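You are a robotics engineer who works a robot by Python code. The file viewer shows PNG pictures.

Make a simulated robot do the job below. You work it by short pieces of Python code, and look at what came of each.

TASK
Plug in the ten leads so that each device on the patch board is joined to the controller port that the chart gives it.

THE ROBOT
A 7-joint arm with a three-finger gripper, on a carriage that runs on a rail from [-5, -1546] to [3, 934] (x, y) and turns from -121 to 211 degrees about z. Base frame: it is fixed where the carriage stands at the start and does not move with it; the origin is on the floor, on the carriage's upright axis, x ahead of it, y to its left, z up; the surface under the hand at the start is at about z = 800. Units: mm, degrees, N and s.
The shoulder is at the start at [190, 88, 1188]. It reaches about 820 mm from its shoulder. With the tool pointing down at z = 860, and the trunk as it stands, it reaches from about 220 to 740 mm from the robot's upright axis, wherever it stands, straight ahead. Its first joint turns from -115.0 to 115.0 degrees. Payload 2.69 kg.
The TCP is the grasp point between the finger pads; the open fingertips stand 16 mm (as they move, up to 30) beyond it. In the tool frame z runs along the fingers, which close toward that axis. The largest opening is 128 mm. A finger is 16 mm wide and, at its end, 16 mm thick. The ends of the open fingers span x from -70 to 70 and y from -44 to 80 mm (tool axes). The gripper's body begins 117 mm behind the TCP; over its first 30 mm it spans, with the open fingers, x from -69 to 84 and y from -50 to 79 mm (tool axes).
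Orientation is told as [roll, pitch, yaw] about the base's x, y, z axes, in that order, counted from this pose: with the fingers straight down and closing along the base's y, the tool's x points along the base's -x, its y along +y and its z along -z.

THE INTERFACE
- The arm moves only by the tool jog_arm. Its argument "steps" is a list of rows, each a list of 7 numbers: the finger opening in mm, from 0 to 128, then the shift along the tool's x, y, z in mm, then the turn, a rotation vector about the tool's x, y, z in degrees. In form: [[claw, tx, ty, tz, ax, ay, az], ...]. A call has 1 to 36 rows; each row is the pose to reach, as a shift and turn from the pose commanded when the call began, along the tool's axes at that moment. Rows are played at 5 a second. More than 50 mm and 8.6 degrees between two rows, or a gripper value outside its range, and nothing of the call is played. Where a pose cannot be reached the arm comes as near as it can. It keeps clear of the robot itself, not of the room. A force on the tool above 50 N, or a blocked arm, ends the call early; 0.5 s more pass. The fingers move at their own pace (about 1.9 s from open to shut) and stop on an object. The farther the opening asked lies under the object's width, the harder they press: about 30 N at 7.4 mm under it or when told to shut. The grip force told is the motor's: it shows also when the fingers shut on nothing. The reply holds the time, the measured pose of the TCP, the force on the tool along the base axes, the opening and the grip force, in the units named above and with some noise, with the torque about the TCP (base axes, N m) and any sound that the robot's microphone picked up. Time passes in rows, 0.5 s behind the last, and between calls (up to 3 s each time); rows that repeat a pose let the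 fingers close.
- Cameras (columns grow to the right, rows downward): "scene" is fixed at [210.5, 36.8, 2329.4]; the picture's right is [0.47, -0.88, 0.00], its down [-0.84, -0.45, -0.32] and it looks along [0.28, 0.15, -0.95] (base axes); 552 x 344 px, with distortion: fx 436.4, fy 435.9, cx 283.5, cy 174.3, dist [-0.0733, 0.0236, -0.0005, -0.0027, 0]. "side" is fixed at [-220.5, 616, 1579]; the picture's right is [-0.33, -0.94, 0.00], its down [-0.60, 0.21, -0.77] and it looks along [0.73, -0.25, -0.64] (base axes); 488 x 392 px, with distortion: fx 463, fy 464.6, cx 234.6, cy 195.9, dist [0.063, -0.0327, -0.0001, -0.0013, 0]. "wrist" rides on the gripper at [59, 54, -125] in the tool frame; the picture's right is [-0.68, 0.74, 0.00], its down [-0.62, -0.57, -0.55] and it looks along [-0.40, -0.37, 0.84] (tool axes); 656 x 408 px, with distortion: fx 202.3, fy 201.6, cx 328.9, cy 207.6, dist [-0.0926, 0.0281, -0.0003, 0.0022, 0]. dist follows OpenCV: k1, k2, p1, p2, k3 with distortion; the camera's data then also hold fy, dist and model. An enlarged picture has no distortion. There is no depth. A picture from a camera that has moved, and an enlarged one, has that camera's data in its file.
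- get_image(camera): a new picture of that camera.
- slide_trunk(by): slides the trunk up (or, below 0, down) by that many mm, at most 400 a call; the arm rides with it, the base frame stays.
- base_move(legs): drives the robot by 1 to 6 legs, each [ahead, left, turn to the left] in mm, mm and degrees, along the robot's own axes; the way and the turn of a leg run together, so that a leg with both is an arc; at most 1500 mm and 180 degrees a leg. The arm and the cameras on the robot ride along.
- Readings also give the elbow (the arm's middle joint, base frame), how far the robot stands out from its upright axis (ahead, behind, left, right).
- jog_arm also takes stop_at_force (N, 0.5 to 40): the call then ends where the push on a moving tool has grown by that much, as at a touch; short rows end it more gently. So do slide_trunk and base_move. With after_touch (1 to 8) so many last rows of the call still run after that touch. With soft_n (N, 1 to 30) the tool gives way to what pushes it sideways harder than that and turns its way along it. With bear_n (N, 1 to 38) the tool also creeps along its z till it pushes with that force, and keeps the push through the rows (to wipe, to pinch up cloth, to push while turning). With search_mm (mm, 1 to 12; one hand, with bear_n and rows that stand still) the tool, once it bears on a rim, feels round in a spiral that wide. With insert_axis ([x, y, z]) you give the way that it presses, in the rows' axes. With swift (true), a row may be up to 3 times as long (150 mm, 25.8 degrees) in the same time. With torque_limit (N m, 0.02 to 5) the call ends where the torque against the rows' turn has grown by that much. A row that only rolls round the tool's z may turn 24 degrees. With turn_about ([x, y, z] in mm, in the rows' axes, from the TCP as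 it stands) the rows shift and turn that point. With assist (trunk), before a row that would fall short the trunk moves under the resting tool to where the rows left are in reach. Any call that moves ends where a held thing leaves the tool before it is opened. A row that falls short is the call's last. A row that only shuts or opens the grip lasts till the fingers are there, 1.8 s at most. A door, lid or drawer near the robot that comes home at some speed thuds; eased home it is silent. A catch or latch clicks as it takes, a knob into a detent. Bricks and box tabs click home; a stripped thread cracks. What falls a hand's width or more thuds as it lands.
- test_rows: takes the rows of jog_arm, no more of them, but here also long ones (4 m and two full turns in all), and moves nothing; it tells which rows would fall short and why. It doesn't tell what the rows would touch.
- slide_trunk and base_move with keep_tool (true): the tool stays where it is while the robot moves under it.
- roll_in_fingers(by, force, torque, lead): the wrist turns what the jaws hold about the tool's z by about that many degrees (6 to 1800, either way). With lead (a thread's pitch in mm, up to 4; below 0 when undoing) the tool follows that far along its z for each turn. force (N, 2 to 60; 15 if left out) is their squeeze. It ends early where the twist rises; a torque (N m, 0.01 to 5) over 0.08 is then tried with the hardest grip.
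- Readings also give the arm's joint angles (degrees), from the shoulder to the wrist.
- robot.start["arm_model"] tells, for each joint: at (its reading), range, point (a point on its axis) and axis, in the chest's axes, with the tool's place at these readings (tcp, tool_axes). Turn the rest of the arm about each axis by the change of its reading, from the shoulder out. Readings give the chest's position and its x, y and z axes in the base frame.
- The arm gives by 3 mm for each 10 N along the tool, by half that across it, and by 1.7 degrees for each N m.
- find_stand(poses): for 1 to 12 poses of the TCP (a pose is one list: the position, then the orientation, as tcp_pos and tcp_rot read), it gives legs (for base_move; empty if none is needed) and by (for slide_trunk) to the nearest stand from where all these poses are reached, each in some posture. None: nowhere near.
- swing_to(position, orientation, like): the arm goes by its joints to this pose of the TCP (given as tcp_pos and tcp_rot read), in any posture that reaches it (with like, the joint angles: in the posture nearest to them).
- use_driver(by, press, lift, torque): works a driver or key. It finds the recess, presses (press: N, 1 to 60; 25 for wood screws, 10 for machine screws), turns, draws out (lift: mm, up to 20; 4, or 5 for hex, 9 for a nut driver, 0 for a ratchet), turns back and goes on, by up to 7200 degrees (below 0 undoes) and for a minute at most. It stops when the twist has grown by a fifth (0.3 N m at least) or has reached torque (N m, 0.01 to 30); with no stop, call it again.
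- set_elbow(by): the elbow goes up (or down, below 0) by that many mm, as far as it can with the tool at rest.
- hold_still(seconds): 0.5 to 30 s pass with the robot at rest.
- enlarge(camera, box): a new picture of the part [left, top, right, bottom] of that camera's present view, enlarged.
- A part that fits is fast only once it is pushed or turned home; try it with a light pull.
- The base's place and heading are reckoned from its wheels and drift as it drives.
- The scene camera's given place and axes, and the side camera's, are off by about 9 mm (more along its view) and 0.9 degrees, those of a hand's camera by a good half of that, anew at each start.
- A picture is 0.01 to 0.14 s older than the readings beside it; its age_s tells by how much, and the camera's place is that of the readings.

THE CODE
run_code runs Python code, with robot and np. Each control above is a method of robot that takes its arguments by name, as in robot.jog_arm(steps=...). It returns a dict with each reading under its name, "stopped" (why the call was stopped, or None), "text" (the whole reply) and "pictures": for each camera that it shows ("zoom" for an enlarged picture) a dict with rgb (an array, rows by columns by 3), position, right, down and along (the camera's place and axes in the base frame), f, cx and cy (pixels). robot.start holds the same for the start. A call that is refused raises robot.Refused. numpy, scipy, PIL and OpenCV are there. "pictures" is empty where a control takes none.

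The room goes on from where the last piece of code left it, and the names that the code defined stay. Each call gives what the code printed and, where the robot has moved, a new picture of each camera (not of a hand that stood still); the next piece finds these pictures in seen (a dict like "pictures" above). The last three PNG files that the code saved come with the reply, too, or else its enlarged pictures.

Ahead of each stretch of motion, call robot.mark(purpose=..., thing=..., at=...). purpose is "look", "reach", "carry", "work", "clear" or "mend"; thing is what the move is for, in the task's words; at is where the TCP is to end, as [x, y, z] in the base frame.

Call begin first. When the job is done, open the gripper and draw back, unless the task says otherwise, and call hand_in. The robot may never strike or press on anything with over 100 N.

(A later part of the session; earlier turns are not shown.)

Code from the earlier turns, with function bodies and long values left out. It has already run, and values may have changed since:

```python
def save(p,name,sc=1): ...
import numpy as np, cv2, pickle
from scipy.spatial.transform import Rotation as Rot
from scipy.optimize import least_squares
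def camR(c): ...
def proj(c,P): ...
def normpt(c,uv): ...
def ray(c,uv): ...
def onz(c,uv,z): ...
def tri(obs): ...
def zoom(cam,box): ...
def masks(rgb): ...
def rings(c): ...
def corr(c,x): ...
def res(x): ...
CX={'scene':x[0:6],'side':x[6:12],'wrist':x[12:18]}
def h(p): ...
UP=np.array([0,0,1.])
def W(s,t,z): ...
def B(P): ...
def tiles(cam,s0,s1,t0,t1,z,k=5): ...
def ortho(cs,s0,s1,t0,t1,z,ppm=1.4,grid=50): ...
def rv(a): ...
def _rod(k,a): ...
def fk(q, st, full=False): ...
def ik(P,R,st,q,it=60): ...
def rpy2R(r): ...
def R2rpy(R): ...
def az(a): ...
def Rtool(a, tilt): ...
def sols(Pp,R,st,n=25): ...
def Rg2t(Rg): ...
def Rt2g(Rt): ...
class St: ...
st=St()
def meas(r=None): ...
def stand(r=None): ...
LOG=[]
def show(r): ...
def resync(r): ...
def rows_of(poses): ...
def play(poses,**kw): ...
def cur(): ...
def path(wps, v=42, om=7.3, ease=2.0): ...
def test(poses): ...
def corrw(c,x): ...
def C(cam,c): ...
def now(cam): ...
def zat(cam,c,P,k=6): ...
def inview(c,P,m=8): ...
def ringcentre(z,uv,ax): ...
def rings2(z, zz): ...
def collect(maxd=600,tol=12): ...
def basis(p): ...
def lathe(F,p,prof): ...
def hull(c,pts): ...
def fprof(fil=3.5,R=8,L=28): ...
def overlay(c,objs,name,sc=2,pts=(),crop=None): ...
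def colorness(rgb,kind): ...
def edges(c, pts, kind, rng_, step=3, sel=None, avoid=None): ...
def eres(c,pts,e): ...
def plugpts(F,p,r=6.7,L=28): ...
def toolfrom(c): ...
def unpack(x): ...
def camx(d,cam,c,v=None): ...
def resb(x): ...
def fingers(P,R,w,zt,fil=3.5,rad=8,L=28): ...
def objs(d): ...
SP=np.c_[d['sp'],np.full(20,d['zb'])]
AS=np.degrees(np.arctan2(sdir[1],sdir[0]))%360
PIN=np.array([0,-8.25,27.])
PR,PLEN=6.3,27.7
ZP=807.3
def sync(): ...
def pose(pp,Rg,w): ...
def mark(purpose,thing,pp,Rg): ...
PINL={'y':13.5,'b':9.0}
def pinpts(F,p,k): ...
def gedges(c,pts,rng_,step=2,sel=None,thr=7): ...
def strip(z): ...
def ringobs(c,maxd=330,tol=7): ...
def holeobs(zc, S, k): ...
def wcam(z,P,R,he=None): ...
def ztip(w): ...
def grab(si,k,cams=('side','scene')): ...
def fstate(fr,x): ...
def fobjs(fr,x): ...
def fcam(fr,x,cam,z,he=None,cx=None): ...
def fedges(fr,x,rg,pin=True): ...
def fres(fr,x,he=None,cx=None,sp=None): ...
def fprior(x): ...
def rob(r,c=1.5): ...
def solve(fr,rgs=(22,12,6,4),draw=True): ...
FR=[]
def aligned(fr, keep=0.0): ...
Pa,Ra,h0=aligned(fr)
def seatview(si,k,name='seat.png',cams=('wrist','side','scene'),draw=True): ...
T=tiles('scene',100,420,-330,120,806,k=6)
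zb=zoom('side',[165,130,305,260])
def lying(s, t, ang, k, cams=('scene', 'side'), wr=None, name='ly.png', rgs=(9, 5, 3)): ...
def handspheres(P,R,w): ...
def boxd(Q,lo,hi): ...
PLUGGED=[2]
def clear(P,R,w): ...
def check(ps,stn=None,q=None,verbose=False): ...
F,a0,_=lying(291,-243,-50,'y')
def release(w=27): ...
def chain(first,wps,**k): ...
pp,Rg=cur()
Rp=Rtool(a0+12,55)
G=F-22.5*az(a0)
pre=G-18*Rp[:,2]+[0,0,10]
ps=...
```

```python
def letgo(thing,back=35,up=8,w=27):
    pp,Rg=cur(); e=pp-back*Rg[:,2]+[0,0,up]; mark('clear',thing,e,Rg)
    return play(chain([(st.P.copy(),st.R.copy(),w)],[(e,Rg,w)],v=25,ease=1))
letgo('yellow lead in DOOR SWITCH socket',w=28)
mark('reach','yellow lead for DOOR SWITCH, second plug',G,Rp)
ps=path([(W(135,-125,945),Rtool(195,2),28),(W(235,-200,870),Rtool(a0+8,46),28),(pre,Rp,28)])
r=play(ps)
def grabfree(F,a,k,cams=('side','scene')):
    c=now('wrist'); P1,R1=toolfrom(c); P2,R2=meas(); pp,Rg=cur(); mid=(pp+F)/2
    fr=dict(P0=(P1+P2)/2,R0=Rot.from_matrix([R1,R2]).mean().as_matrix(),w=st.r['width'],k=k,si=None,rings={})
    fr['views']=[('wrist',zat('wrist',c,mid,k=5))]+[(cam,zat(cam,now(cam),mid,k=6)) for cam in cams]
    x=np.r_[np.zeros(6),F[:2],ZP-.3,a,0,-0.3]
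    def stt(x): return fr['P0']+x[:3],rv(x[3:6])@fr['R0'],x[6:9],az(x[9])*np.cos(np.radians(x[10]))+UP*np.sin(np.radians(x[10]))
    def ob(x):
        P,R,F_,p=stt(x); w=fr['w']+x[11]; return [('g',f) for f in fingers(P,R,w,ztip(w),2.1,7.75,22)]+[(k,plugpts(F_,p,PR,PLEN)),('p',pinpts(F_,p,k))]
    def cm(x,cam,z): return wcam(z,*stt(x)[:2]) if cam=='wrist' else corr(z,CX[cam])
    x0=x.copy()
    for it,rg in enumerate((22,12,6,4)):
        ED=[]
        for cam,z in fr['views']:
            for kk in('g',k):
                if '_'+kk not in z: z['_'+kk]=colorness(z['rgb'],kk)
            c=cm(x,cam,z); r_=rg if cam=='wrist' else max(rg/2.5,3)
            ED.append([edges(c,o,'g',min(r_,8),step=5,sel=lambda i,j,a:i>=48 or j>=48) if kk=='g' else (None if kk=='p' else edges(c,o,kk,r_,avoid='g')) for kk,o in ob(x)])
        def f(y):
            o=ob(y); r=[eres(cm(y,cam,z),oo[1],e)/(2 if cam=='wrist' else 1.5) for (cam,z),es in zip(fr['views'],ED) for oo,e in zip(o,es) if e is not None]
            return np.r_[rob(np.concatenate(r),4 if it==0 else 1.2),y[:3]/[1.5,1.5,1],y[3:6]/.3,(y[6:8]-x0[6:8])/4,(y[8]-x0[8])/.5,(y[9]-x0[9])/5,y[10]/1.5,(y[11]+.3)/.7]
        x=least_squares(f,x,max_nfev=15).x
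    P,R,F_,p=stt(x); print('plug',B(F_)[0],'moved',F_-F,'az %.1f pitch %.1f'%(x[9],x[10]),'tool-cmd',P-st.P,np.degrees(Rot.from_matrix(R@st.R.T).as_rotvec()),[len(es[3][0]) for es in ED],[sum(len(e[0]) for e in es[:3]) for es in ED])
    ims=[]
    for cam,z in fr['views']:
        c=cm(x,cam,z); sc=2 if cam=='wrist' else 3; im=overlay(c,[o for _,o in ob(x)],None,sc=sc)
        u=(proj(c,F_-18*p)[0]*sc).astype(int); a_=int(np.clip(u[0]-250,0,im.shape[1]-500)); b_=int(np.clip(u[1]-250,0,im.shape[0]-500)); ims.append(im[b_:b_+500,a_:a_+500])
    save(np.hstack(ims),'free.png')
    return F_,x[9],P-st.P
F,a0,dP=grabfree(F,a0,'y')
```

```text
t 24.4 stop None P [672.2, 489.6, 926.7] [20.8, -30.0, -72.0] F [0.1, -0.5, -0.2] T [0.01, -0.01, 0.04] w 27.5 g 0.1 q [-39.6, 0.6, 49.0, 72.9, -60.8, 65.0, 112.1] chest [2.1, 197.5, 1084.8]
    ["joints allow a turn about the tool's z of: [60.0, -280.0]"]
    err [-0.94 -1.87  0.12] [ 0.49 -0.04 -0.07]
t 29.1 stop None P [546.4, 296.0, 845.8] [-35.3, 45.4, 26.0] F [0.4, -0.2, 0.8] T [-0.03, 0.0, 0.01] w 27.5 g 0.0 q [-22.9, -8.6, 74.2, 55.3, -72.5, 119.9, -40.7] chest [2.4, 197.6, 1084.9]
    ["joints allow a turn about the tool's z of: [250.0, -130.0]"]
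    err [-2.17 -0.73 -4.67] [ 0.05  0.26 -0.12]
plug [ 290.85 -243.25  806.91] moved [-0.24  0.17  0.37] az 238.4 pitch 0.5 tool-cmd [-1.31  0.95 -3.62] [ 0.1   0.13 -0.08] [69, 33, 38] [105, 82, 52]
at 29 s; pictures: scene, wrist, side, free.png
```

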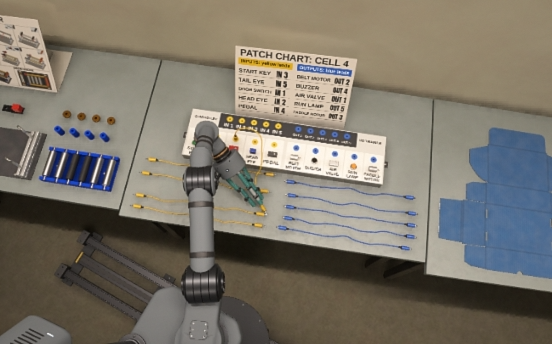

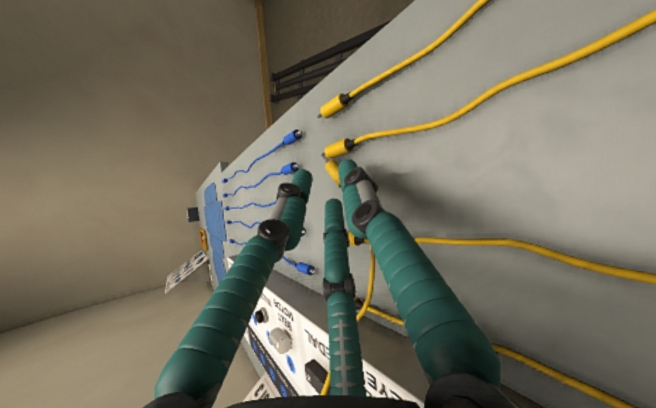

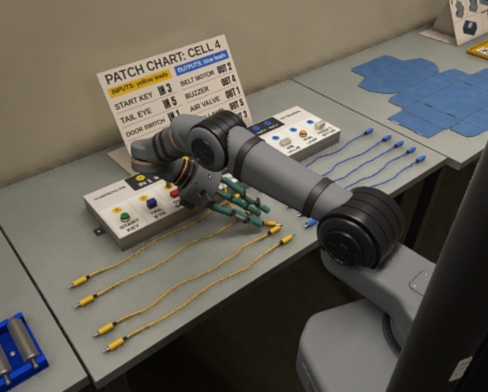

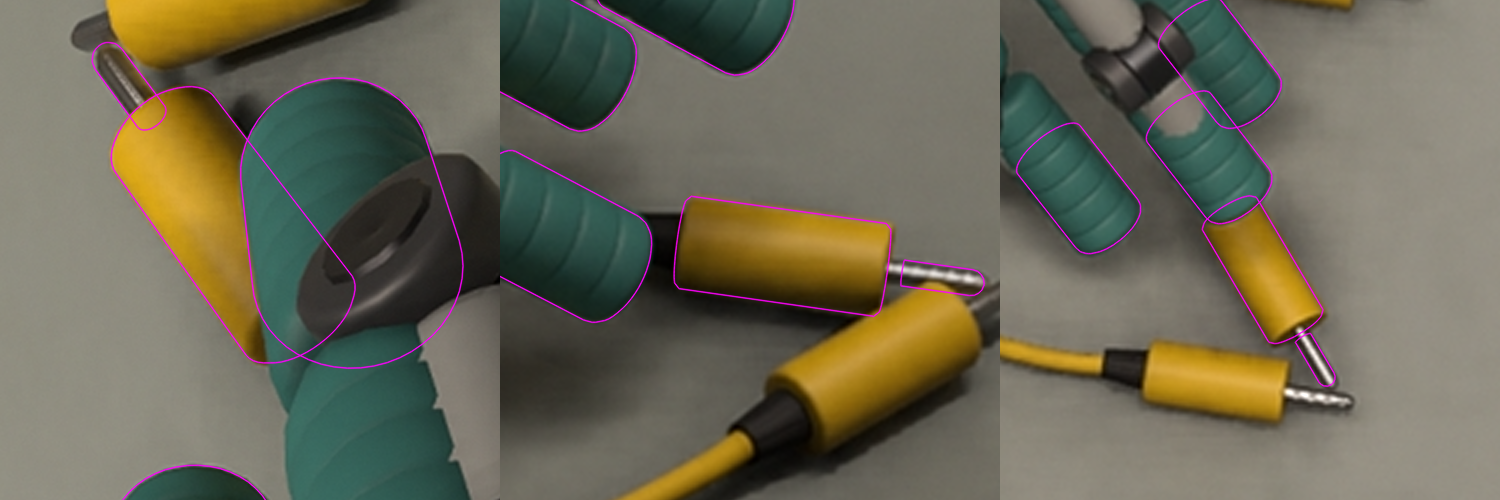

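```python
def pick(F,a,Rp,dP,ahead=23.3,w1=23.5):
    st.P=st.P+dP; G=F-ahead*az(a); G[2]=F[2]+1.0
    ps=path([(G+[0,0,5.5]-1.5*Rp[:,2],Rp,w1)],v=14,ease=1)+[pose(G+[0,0,z],Rp,w1) for z in(3.5,2,1,0,-1,-2,-3,-4)]
    r=robot.jog_arm(steps=rows_of(ps),stop_at_force=3); st.r=r; LOG.append(r); st.w=w1; show(r)
    P1,R1=toolfrom(now('wrist')); P2,_=meas(); zz=((P1+P2)/2+Rp@PIN)[2]; print('touch at pinch z %.1f, plug axis %.1f'%(zz,F[2]))
    st.P,st.R,_=pose(np.r_[G[:2],zz],Rp,w1)
    return r['stopped'] is not None and zz<F[2]+4.5
def shut(dz=1.2):
    pp,Rg=cur(); return play([pose(pp-[0,0,dz*.7],Rg,4),pose(pp-[0,0,dz],Rg,4)])
ok=pick(F,a0,Rp,dP,ahead=22.5,w1=24)
if ok:
    shut(); fr=solve(grab(None,'y'))
```

```text
t 31.7 stop stopped in row 10: the force on the tool changed by as much as was asked; the commanded pose now lies on the row's line, as far along as the tool got P [543.9, 281.4, 831.1] [-35.1, 45.3, 25.9] F [0.3, 0.0, 0.5] T [-0.04, 0.01, -0.03] w 24.3 g 0.0 q [-20.9, -9.9, 74.4, 59.3, -69.5, 114.1, -35.7] chest [2.1, 197.5, 1084.8]
    ["joints allow a turn about the tool's z of: [250.0, -130.0]", "stopped in row 10: the force on the tool changed by as much as was asked; the commanded pose now lies on the row's line, as far along as the tool got"]
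touch at pinch z 808.7, plug axis 806.9
t 32.7 stop None P [543.8, 281.5, 831.0] [-35.2, 45.3, 25.9] F [-0.2, 0.3, 1.7] T [0.0, 0.01, 0.02] w 16.9 g 29.7 q [-21.1, -9.7, 74.7, 58.8, -69.7, 114.4, -36.0] chest [2.1, 197.5, 1084.9]
    ["joints allow a turn about the tool's z of: [250.0, -130.0]"]
    err [-0.01 -1.3   1.23] [ 0.16  0.2  -0.3 ]
tool-given [-0.13  2.97 -0.6   0.5  -0.03 -0.15] | in hand: side -0.4 up -1.7 ahead 24.8 pitch -1.6 yaw -10.4 dw -1.6 | rings 0 False med res 0.31 [[82, 53], [26, 24], [22, 0]]
at 33 s; pictures: scene, wrist, side, fit.png
```

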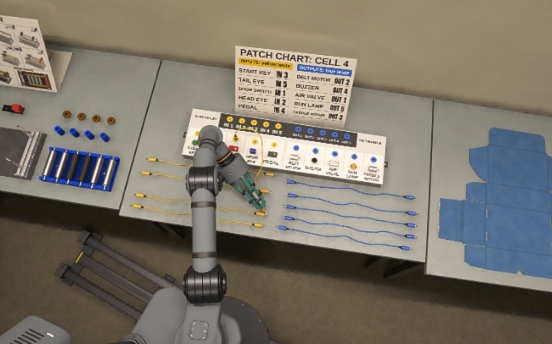

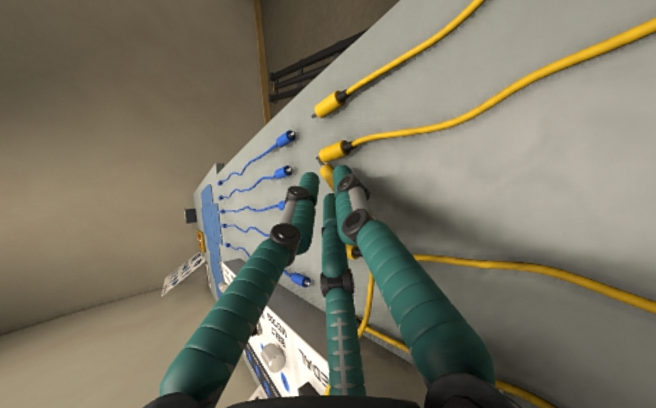

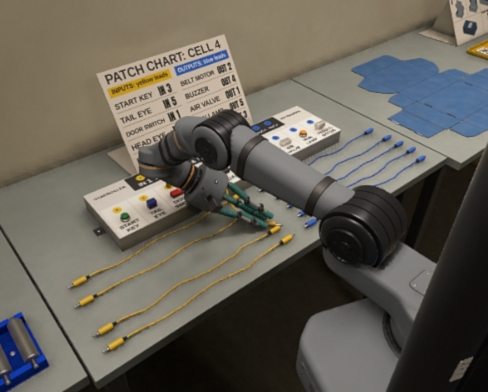

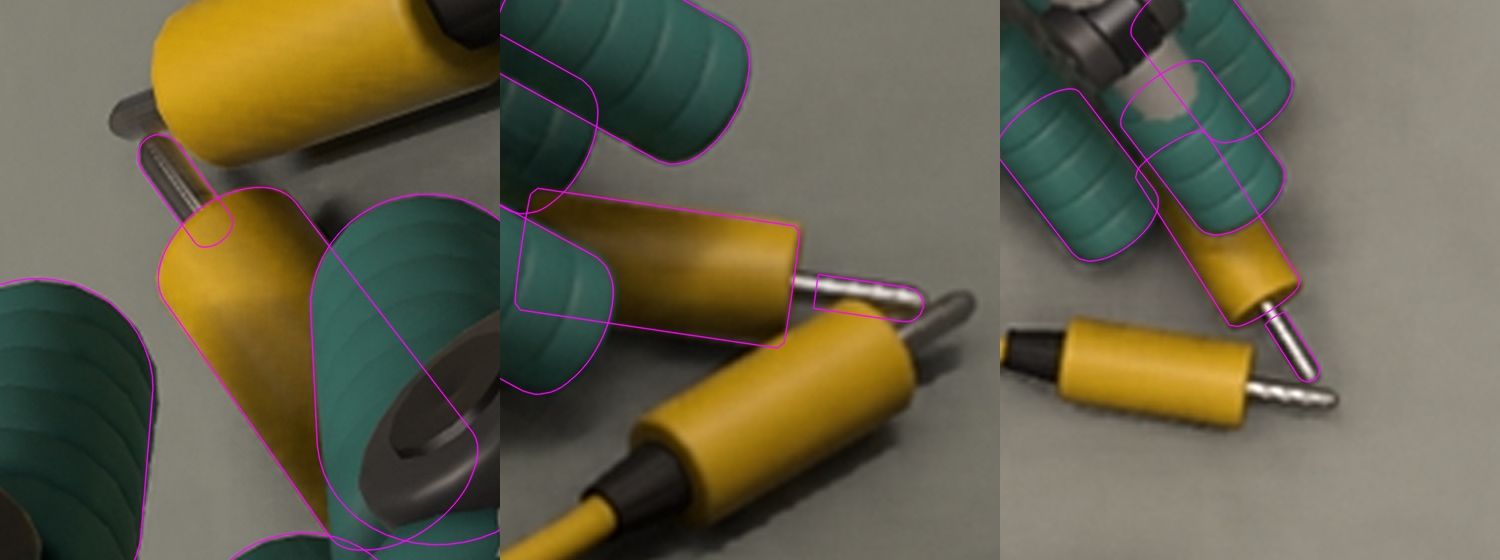

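```python
import time
def hoverpose(fr,si,a,h=8):
    _,_,_,_,Fg,pg=fstate(fr,fr['x']); R0=Rtool(a,-35); p=R0@pg; ax=np.cross(p,-UP)
    Ri=Rot.from_rotvec(ax/max(np.linalg.norm(ax),1e-9)*np.arcsin(np.linalg.norm(ax))).as_matrix()@R0
    tipg=Fg+pg*PINL[fr['k']]; return SP[si]+[0,0,h]-Ri@(tipg-PIN),Ri
def regrab(fr,si,**k):
    f=grab(si,fr['k'],**k); f['x'][6:]=fr['x'][6:]; return solve(f)
_fp=fprior
def fprior(x): return np.r_[x[:3]/2.5,x[3:6]/0.35,x[6]/0.3,(x[7]+1.3)/1.5,(x[8]-24)/4,x[9]/10,x[10]/10,(x[11]+1.7)/.5]
pp,Rg=cur(); Hp,Ri=hoverpose(fr,10,180,9)
ps=path([(pp+[0,0,40]-8*az(a0),Rtool(a0+10,50),4),(W(190,-120,990),Rtool(220,8),4),(W(115,40,985),Ri@rv([-8,0,0]) if False else Rtool(186,-28),4),(Hp+[0,0,30],Ri,4),(Hp,Ri,4)])
check(ps); test(ps); print(clear(*pose(Hp-[0,0,22.5],Ri,15)))
```

```text
20 rows; ik err 0.0 q end [-36.   1.  58.  56. -51.  55.  68.] min [-36. -10.  37.  49. -68.  55. -40.] max [-16.   1.  72.  67. -26. 125.  68.] max step 12.0 {'table': (14, 0), 'board': (33, 19), 'dev': (53, 0), 'chart': (52, 19), 'plugs': (53, 19)}
20 rows: every row is in reach
{'table': 52.273276436468564, 'board': 7.973276436468609, 'dev': 50.94883327660039, 'chart': 37.513440009293035, 'plugs': 45.86817998059128}
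at 33 s; pictures: scene, wrist, side
```

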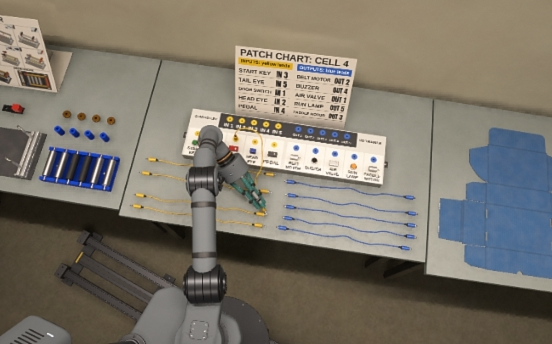

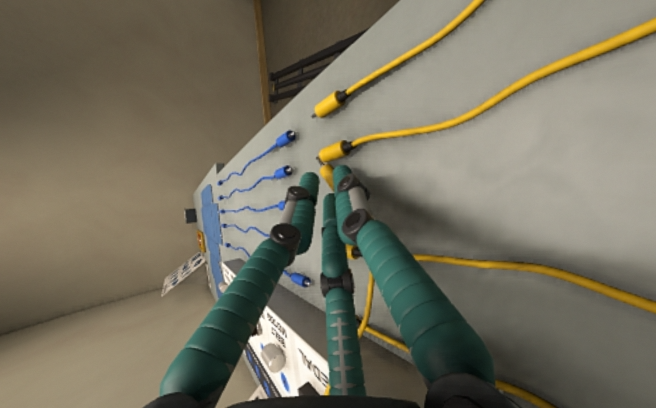

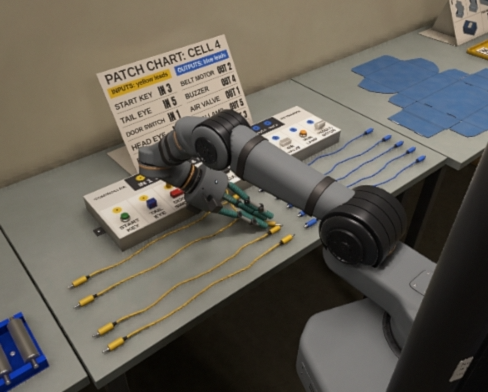

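```python
Hp,Ri=hoverpose(fr,10,215,9)
ps=path([(pp+[0,0,40]-8*az(a0),Rtool(a0+10,50),4),(W(190,-120,990),Rtool(235,8),4),(W(115,40,985),Rtool(217,-28),4),(Hp+[0,0,30],Ri,4),(Hp,Ri,4)])
check(ps); print(Ri[:,2],np.degrees(np.arctan2(-Ri[1,2],-Ri[0,2])))
mark('carry','yellow lead to IN 1',Hp-[0,0,22],Ri)
r=play(ps); fr=regrab(fr,10); FR.append(fr)
save(zoom('side',[100,110,260,240]),'a.png',1.6); save(zoom('scene',[185,95,305,185]),'b.png',1.6)
```

```text
18 rows; ik err 0.0 q end [-23.  -4.  47.  81. -18.  21.  25.] min [-23. -11.  39.  53. -68.  21. -44.] max [-14.  -4.  72.  81.  -7. 119.  25.] max step 14.0 {'table': (14, 0), 'board': (33, 17), 'dev': (53, 0), 'chart': (54, 17), 'plugs': (37, 17)}
[ 0.54  0.2  -0.82] -159.86022301850076
t 36.8 stop None P [746.2, 511.2, 910.3] [8.6, -33.8, 5.3] F [0.0, -0.2, 0.2] T [0.01, -0.02, 0.02] w 16.6 g 31.0 q [-24.2, -2.1, 46.7, 81.5, -16.4, 20.3, 23.1] chest [2.1, 197.4, 1084.8]
    ["joints allow a turn about the tool's z of: [180.0, -200.0]"]
    err [-1.1  -4.12  0.05] [ 0.34  0.16 -0.17]
tool-given [-1.24  1.01 -0.32 -0.07  0.23  0.07] | in hand: side -0.1 up -2.3 ahead 25.0 pitch -0.7 yaw -8.2 dw -1.5 | rings 5 True med res 0.26 [[46, 29], [0, 14], [0, 0]]
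tip-socket [-1.65 -3.92  8.41] lean deg [ 0.1  -1.83] | tool-cmd [-2.33 -2.83 -0.33] [ 0.33  0.38 -0.12]
at 37 s; pictures: scene, wrist, side, fit.png, a.png, b.png
```

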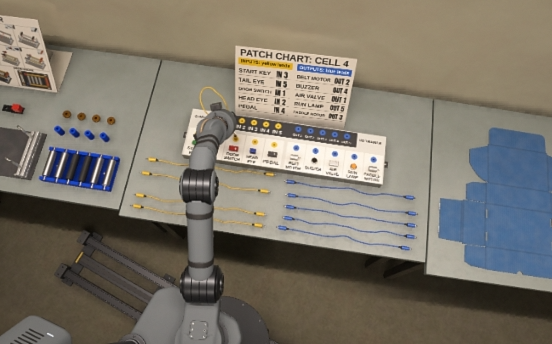

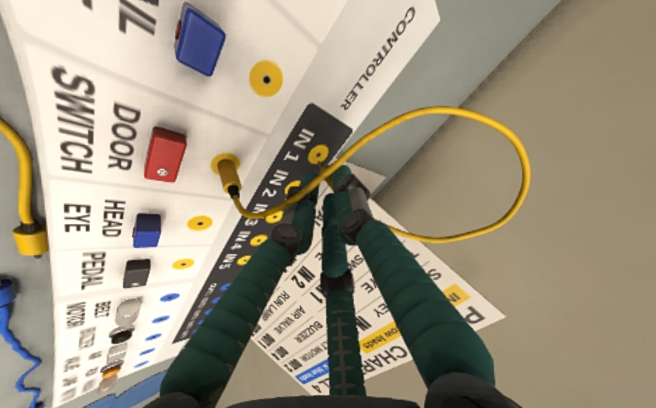

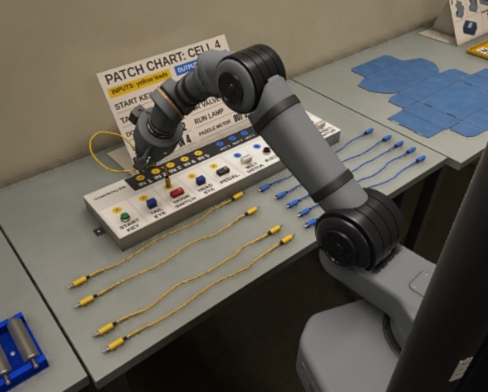

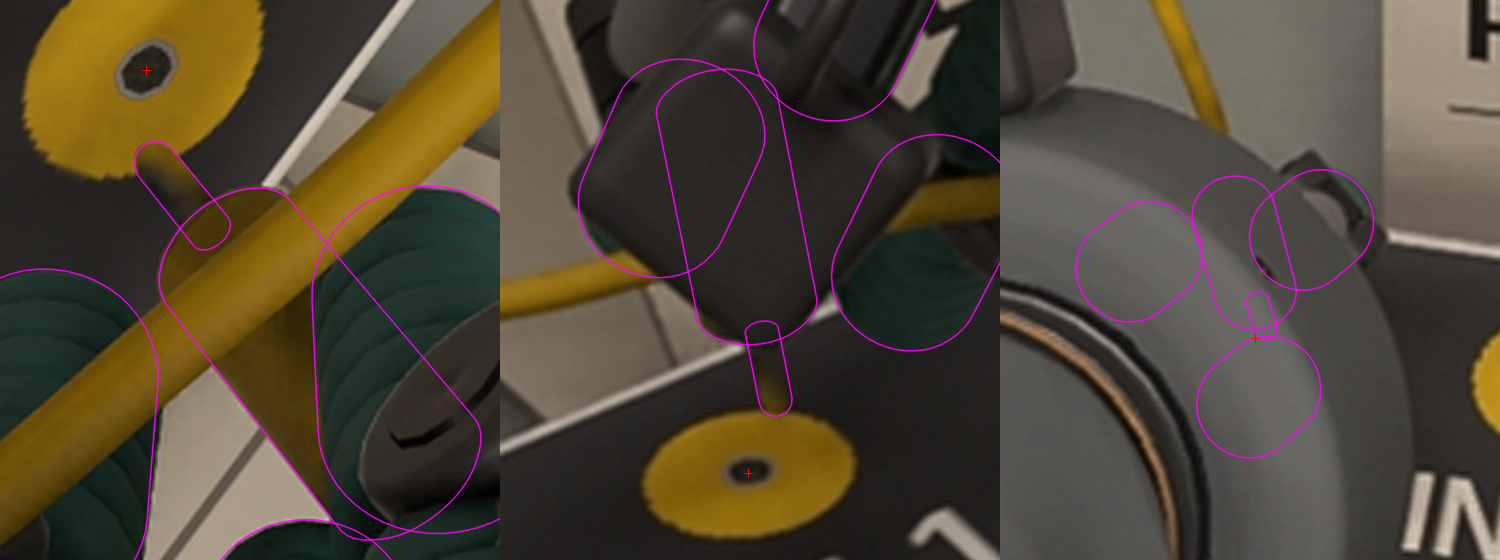

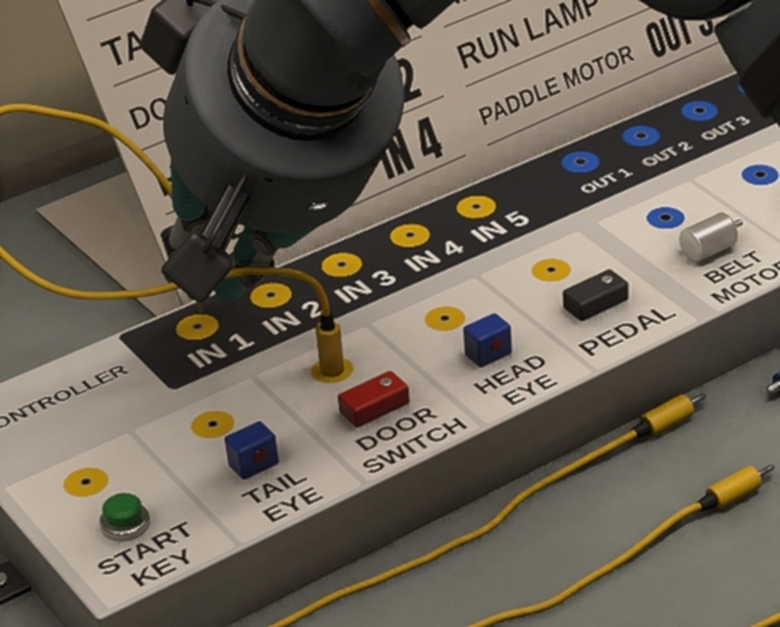

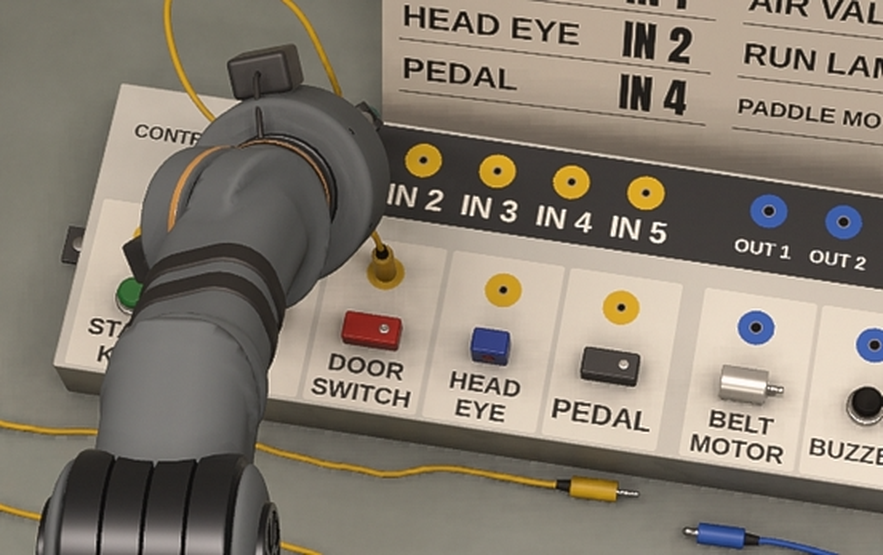

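```python
def insert(fr,thing,over=4.6,pull=2.0,fmax=15,keep=0.0):
    Pa,Ra,h0=aligned(fr,keep); L=PINL[fr['k']]; st.Pa,st.Ra=Pa,Ra
    robot.mark(purpose='work',thing=thing,at=[round(float(v),1) for v in Pa-[0,0,L]])
    zs=[max(h0-2,4),3,1,-1.5]+list(np.arange(-4.5,-L-1,-3.2))+[-L-over*.6,-L-over,-L-over,-L-.5,-L+pull,-L+pull,-L+pull]
    if h0>12: zs=list(np.arange(h0-4,8,-4.5))+[6]+zs[1:]
    return play([(Pa+[0,0,z],Ra,4) for z in zs],stop_at_force=fmax)
r=insert(fr,'yellow lead into IN 1')
seatview(10,'y')
```

```text
t 40.3 stop None P [750.3, 516.6, 892.8] [10.9, -34.4, 4.1] F [-0.9, 0.5, 3.2] T [0.14, -0.09, 0.04] w 16.6 g 29.6 q [-22.7, -3.7, 49.1, 81.8, -12.4, 15.6, 22.5] chest [0.9, 196.3, 1084.4]
    ['mean force: [0.42, 1.37, 3.75]', "joints allow a turn about the tool's z of: [180.0, -200.0]"]
    err [ 1.26 -0.85  2.77] [ 0.46 -0.38 -0.09]
at 40 s; pictures: scene, wrist, side, seat.png
```

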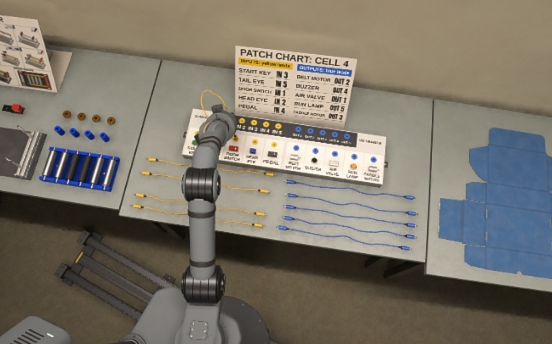

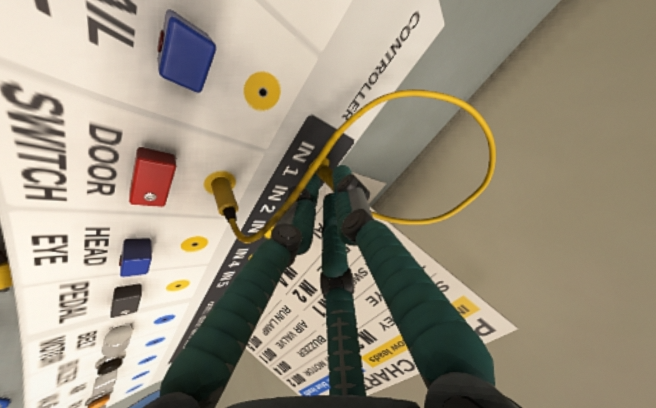

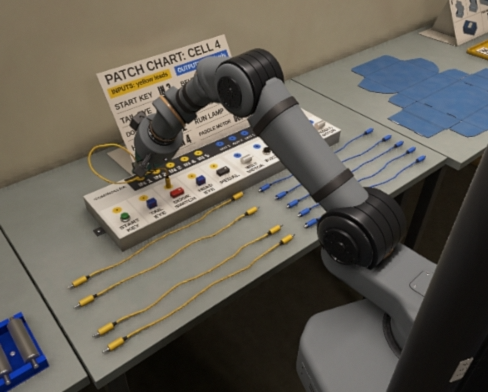

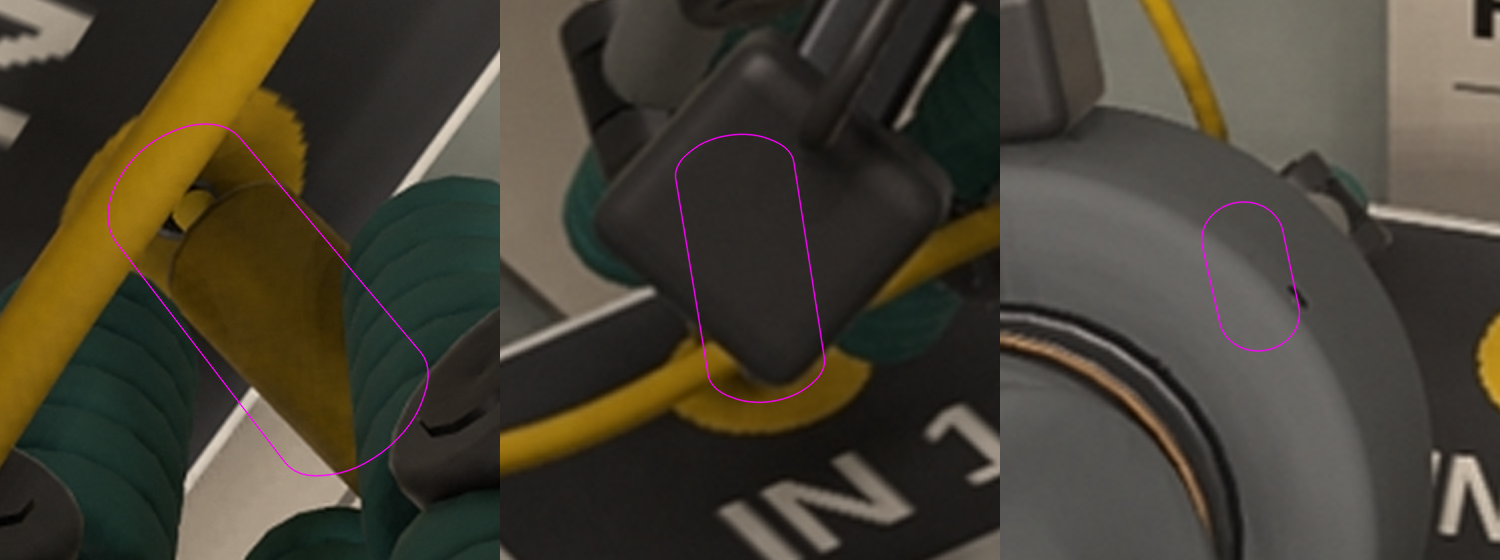

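```python
f2=grab(10,'y'); f2['x'][6:]=fr['x'][6:]
f2['ED']=[[None]*5 for _ in f2['views']]
x=least_squares(lambda y:np.r_[fres(f2,y),fprior(y)[:6],(y[6:]-fr['x'][6:])*10],f2['x']).x
P,R,F,p,Fg,pg=fstate(f2,x); print(len(f2['rings']),'tool-cmd',P-st.P,np.degrees(Rot.from_matrix(R@st.R.T).as_rotvec()),'tip if not slipped',F+p*13.5-SP[10],np.degrees(p[:2]))
z=f2['views'][0][1]; z=dict(z); z['rgb']=np.clip(z['rgb']*1.6,0,255).astype(np.uint8)
overlay(fcam(f2,x,'wrist',z),[o for k,o in fobjs(f2,x)],'a.png',sc=2,pts=[SP[10]])
print(np.degrees(Rot.from_matrix(R@st.R.T).as_rotvec()), st.Pa, P)
```

```text
4 tool-cmd [-0.83 -0.09  3.15] [ 0.57 -0.3   0.04] tip if not slipped [ 2.14  3.02 -7.7 ] [0.69 0.23]
[ 0.57 -0.3   0.04] [749.04 517.45 901.53] [748.21 517.36 893.18]
at 40 s; pictures: a.png
```

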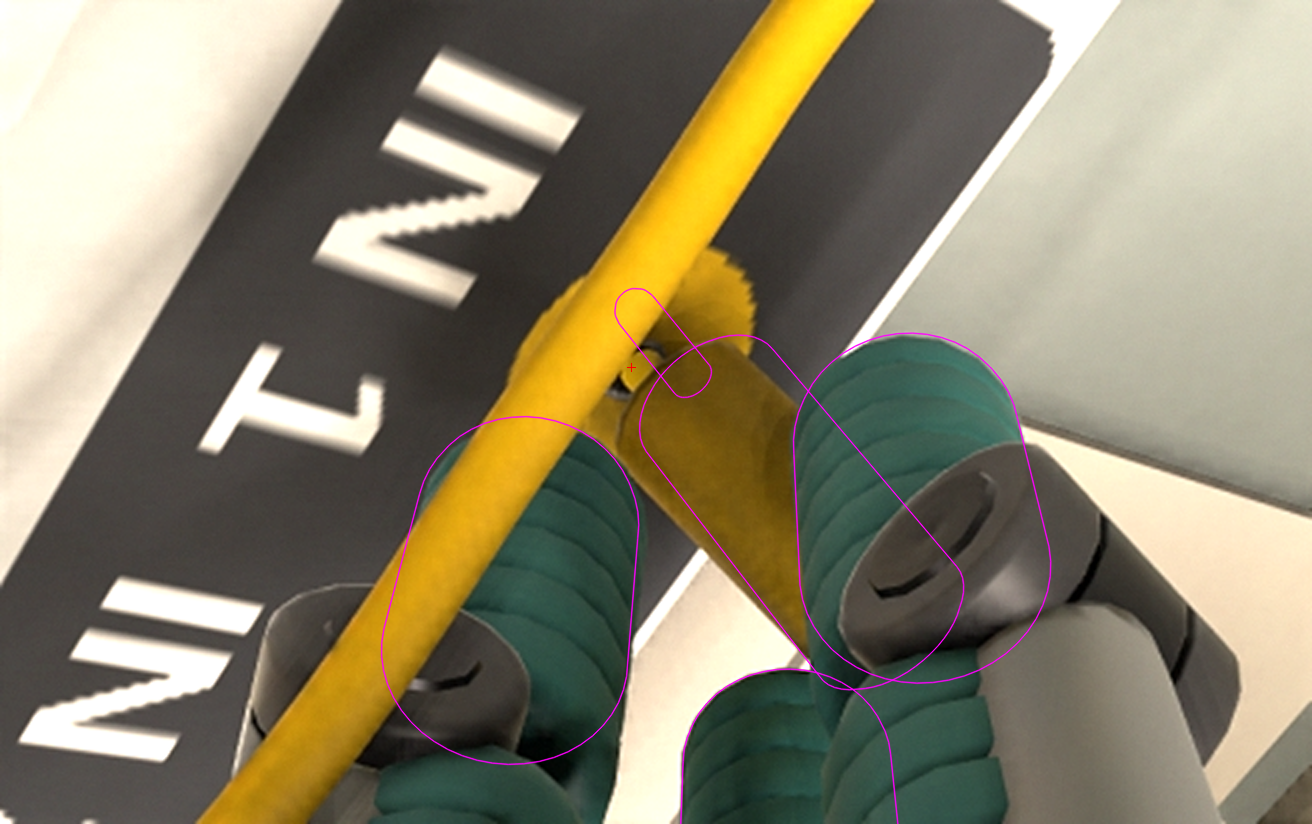

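```python
def toolfit(fr,si):
    f2=grab(si,fr['k'],cams=()); f2['x'][6:]=fr['x'][6:]; f2['rings'].pop(si,None)
    f2['ED']=[[None]*5 for _ in f2['views']]
    x=least_squares(lambda y:np.r_[fres(f2,y),fprior(y)[:6],(y[6:]-fr['x'][6:])*10],f2['x']).x; f2['x']=x
    P,R,F,p,Fg,pg=fstate(f2,x); c=F-x[8]*p-SP[si]
    print(len(f2['rings']),'rings; tool-cmd',P-st.P,'pinch over socket',c,'depth if not slipped %.1f'%(-(F+p*PINL[fr['k']]-SP[si])[2]))
    z=dict(f2['views'][0][1]); z['rgb']=np.clip(z['rgb']*1.5,0,255).astype(np.uint8)
    overlay(fcam(f2,x,'wrist',z),[o for k,o in fobjs(f2,x)],'a.png',sc=1.5,pts=[SP[si]]); return f2,c
robot.mark(purpose='mend',thing='yellow lead into IN 1',at=[float(v) for v in st.P+[-1.7,-2.9,0]])
P0=st.P.copy()
r=play([(P0+[-0.8,-1.4,1.5],st.R,4),(P0+[-1.7,-2.9,2.0],st.R,4)])
f2,c=toolfit(fr,10)
```

```text
t 41.0 stop None P [747.8, 514.7, 893.7] [10.8, -33.9, 4.1] F [0.8, 2.5, 1.3] T [0.16, -0.02, 0.02] w 16.6 g 29.3 q [-22.3, -4.0, 48.7, 82.3, -12.0, 15.8, 22.0] chest [1.4, 196.6, 1084.4]
    ["joints allow a turn about the tool's z of: [180.0, -200.0]"]
    err [0.46 0.15 1.67] [ 0.34  0.12 -0.14]
4 rings; tool-cmd [-0.92  1.28  1.27] pinch over socket [-0.26  1.29 30.71] depth if not slipped 7.8
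at 41 s; pictures: scene, wrist, side, a.png
```

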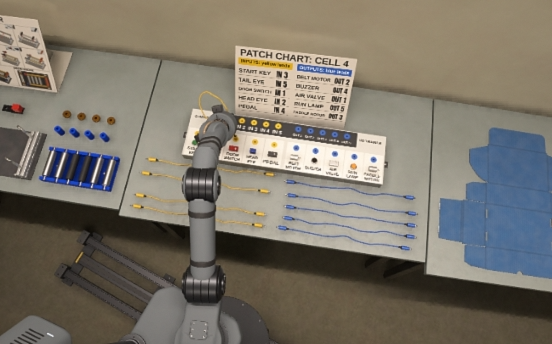

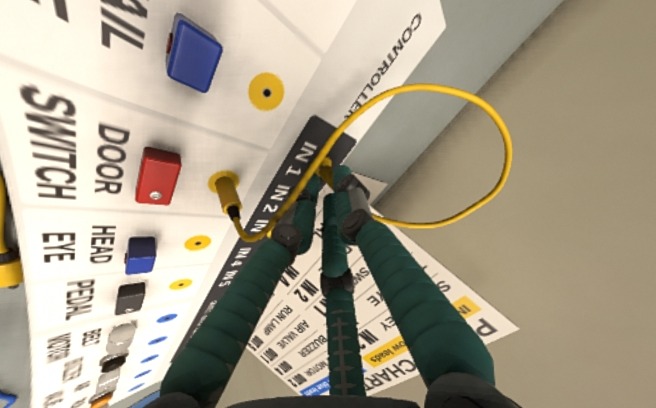

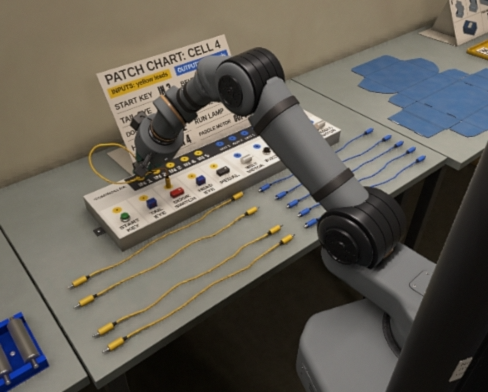

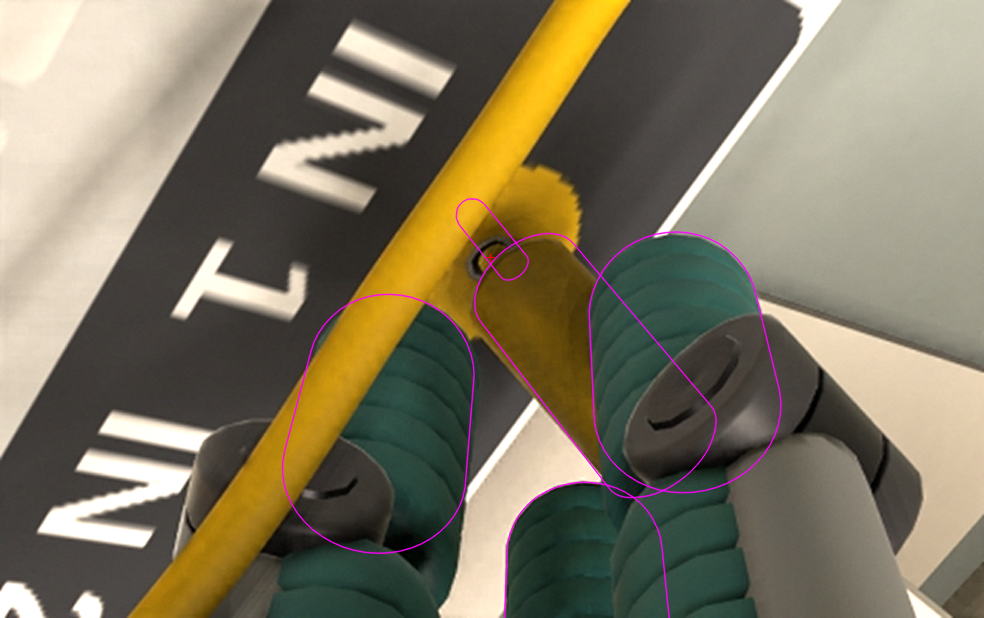

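```python
f2,c=toolfit(fr,10)
P0=st.P.copy()
robot.mark(purpose='work',thing='yellow lead into IN 1',at=[float(v) for v in st.P+[0,-.6,-5]])
r=play([(P0+[0,-0.6,z],st.R,4) for z in(-1.5,-4,-6.5,-8,-9.2)],stop_at_force=18)
f2,c=toolfit(fr,10)
```

```text
4 rings; tool-cmd [-0.92  1.28  1.27] pinch over socket [-0.26  1.29 30.71] depth if not slipped 7.8
t 42.3 stop None P [746.8, 515.2, 892.0] [11.2, -34.5, 4.2] F [-1.4, 1.2, 9.8] T [0.2, -0.06, 0.05] w 16.6 g 29.5 q [-22.2, -4.1, 49.0, 83.0, -11.6, 14.1, 22.5] chest [-1.1, 195.8, 1084.8]
    ["joints allow a turn about the tool's z of: [180.0, -210.0]"]
    err [-0.54  1.25  9.17] [ 0.71 -0.46  0.18]
4 rings; tool-cmd [-1.51  1.34  8.29] pinch over socket [-0.7   0.91 28.81] depth if not slipped 9.7
at 42 s; pictures: scene, wrist, side, a.png
```

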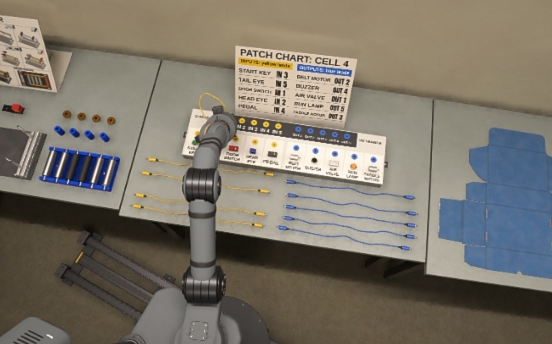

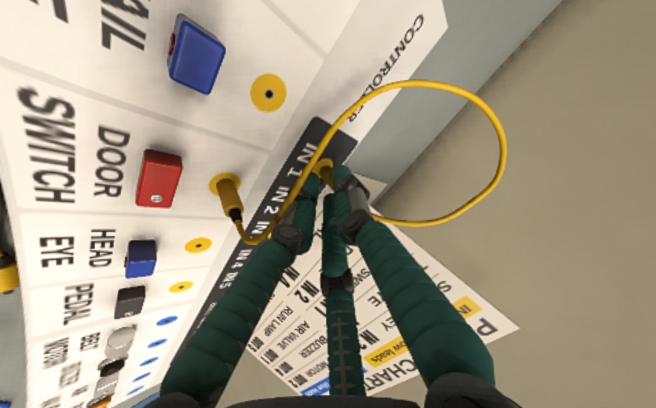

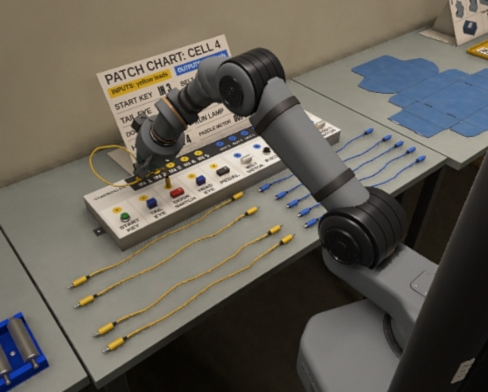

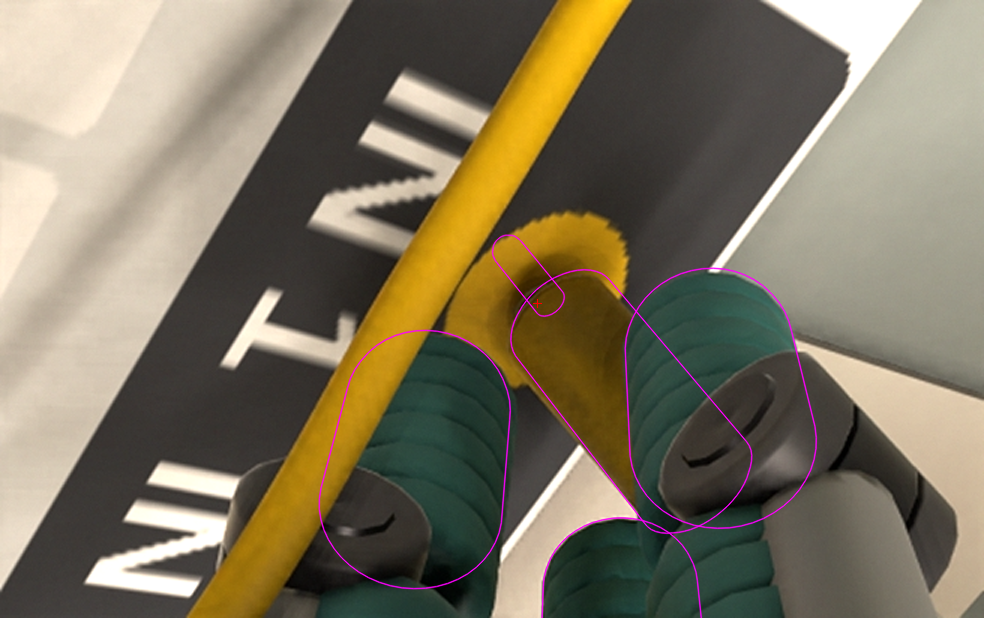

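```python
P0=st.P.copy()
r=play([(P0+[0,0,z],st.R,4) for z in(-2,-4,-6,-8,-10,-12)],stop_at_force=10)
f2,c=toolfit(fr,10)
```

```text
t 44.1 stop stopped in row 6: the force on the tool changed by as much as was asked; the commanded pose now lies on the row's line, as far along as the tool got P [746.7, 513.8, 885.6] [11.4, -34.4, 4.2] F [-3.6, 2.0, 4.3] T [0.13, 0.03, 0.05] w 16.6 g 30.0 q [-21.2, -5.1, 49.3, 83.4, -10.4, 13.3, 21.8] chest [-0.5, 197.6, 1084.3]
    ["joints allow a turn about the tool's z of: [180.0, -210.0]", 'heard: snap', "stopped in row 6: the force on the tool changed by as much as was asked; the commanded pose now lies on the row's line, as far along as the tool got"]
    err [0. 0. 0.] [0. 0. 0.]
4 rings; tool-cmd [-0.61  0.65  1.2 ] pinch over socket [-0.5   0.19 24.52] depth if not slipped 14.0
at 44 s; pictures: scene, wrist, side, a.png
```

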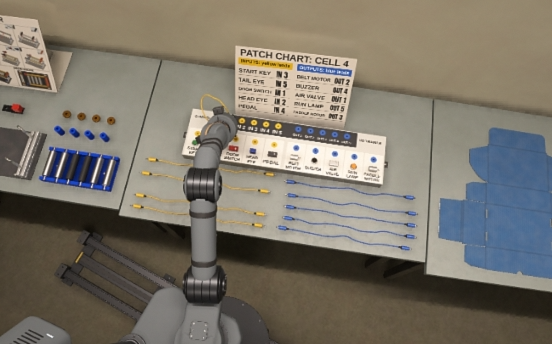

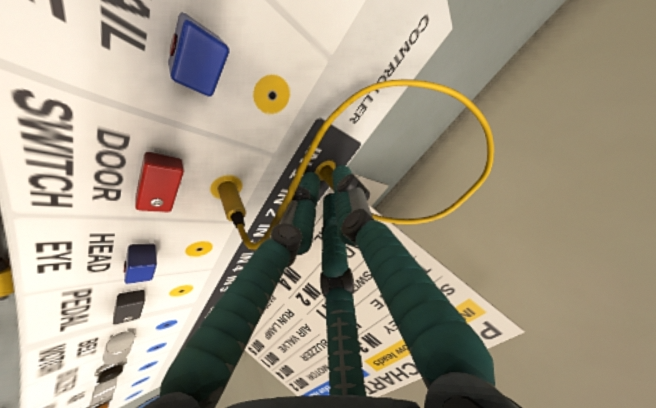

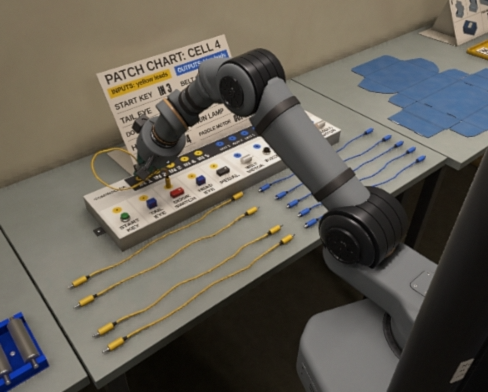

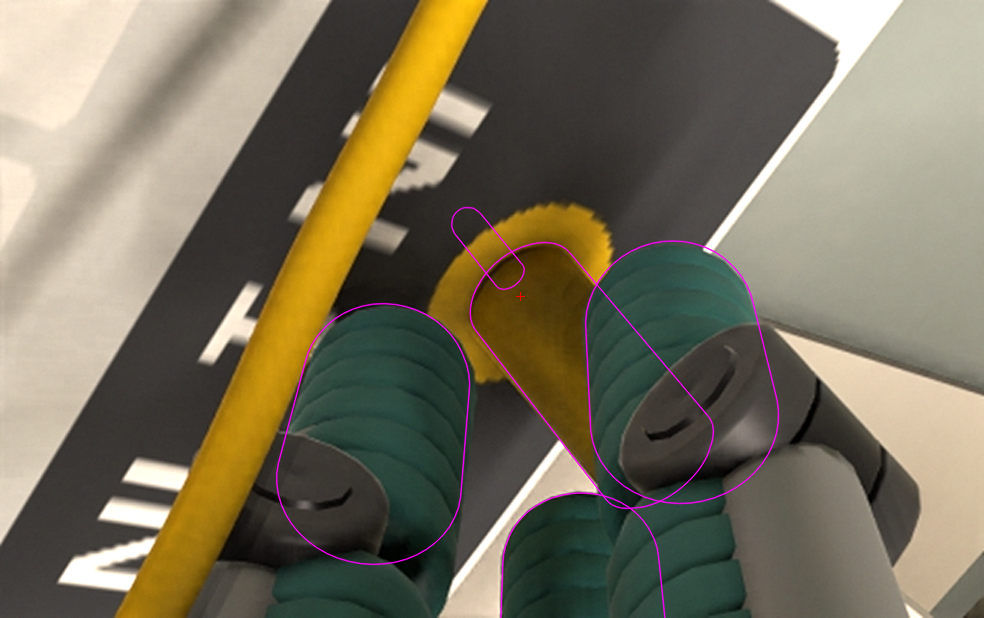

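```python
def pull(dz=5.5):
    P0=st.P.copy(); r=play([(P0+[0,0,z],st.R,4) for z in(dz*.6,dz,dz,dz)]); return r
r=pull(5.5); f2,c=toolfit(fr,10)
```

```text
t 44.9 stop None P [746.9, 513.9, 885.9] [10.9, -33.6, 4.2] F [-2.2, 2.5, -1.3] T [0.13, 0.16, 0.08] w 16.6 g 30.0 q [-21.9, -4.4, 49.4, 82.4, -11.4, 15.3, 21.8] chest [0.3, 196.6, 1084.5]
    ['mean force: [-2.0, 3.02, -1.95]', "joints allow a turn about the tool's z of: [180.0, -210.0]"]
    err [ 0.2  0.1 -5.2] [-0.47  0.77 -0.28]
4 rings; tool-cmd [-0.45  0.88 -3.96] pinch over socket [-0.51  0.14 24.45] depth if not slipped 14.1
at 45 s; pictures: scene, wrist, side, a.png
```

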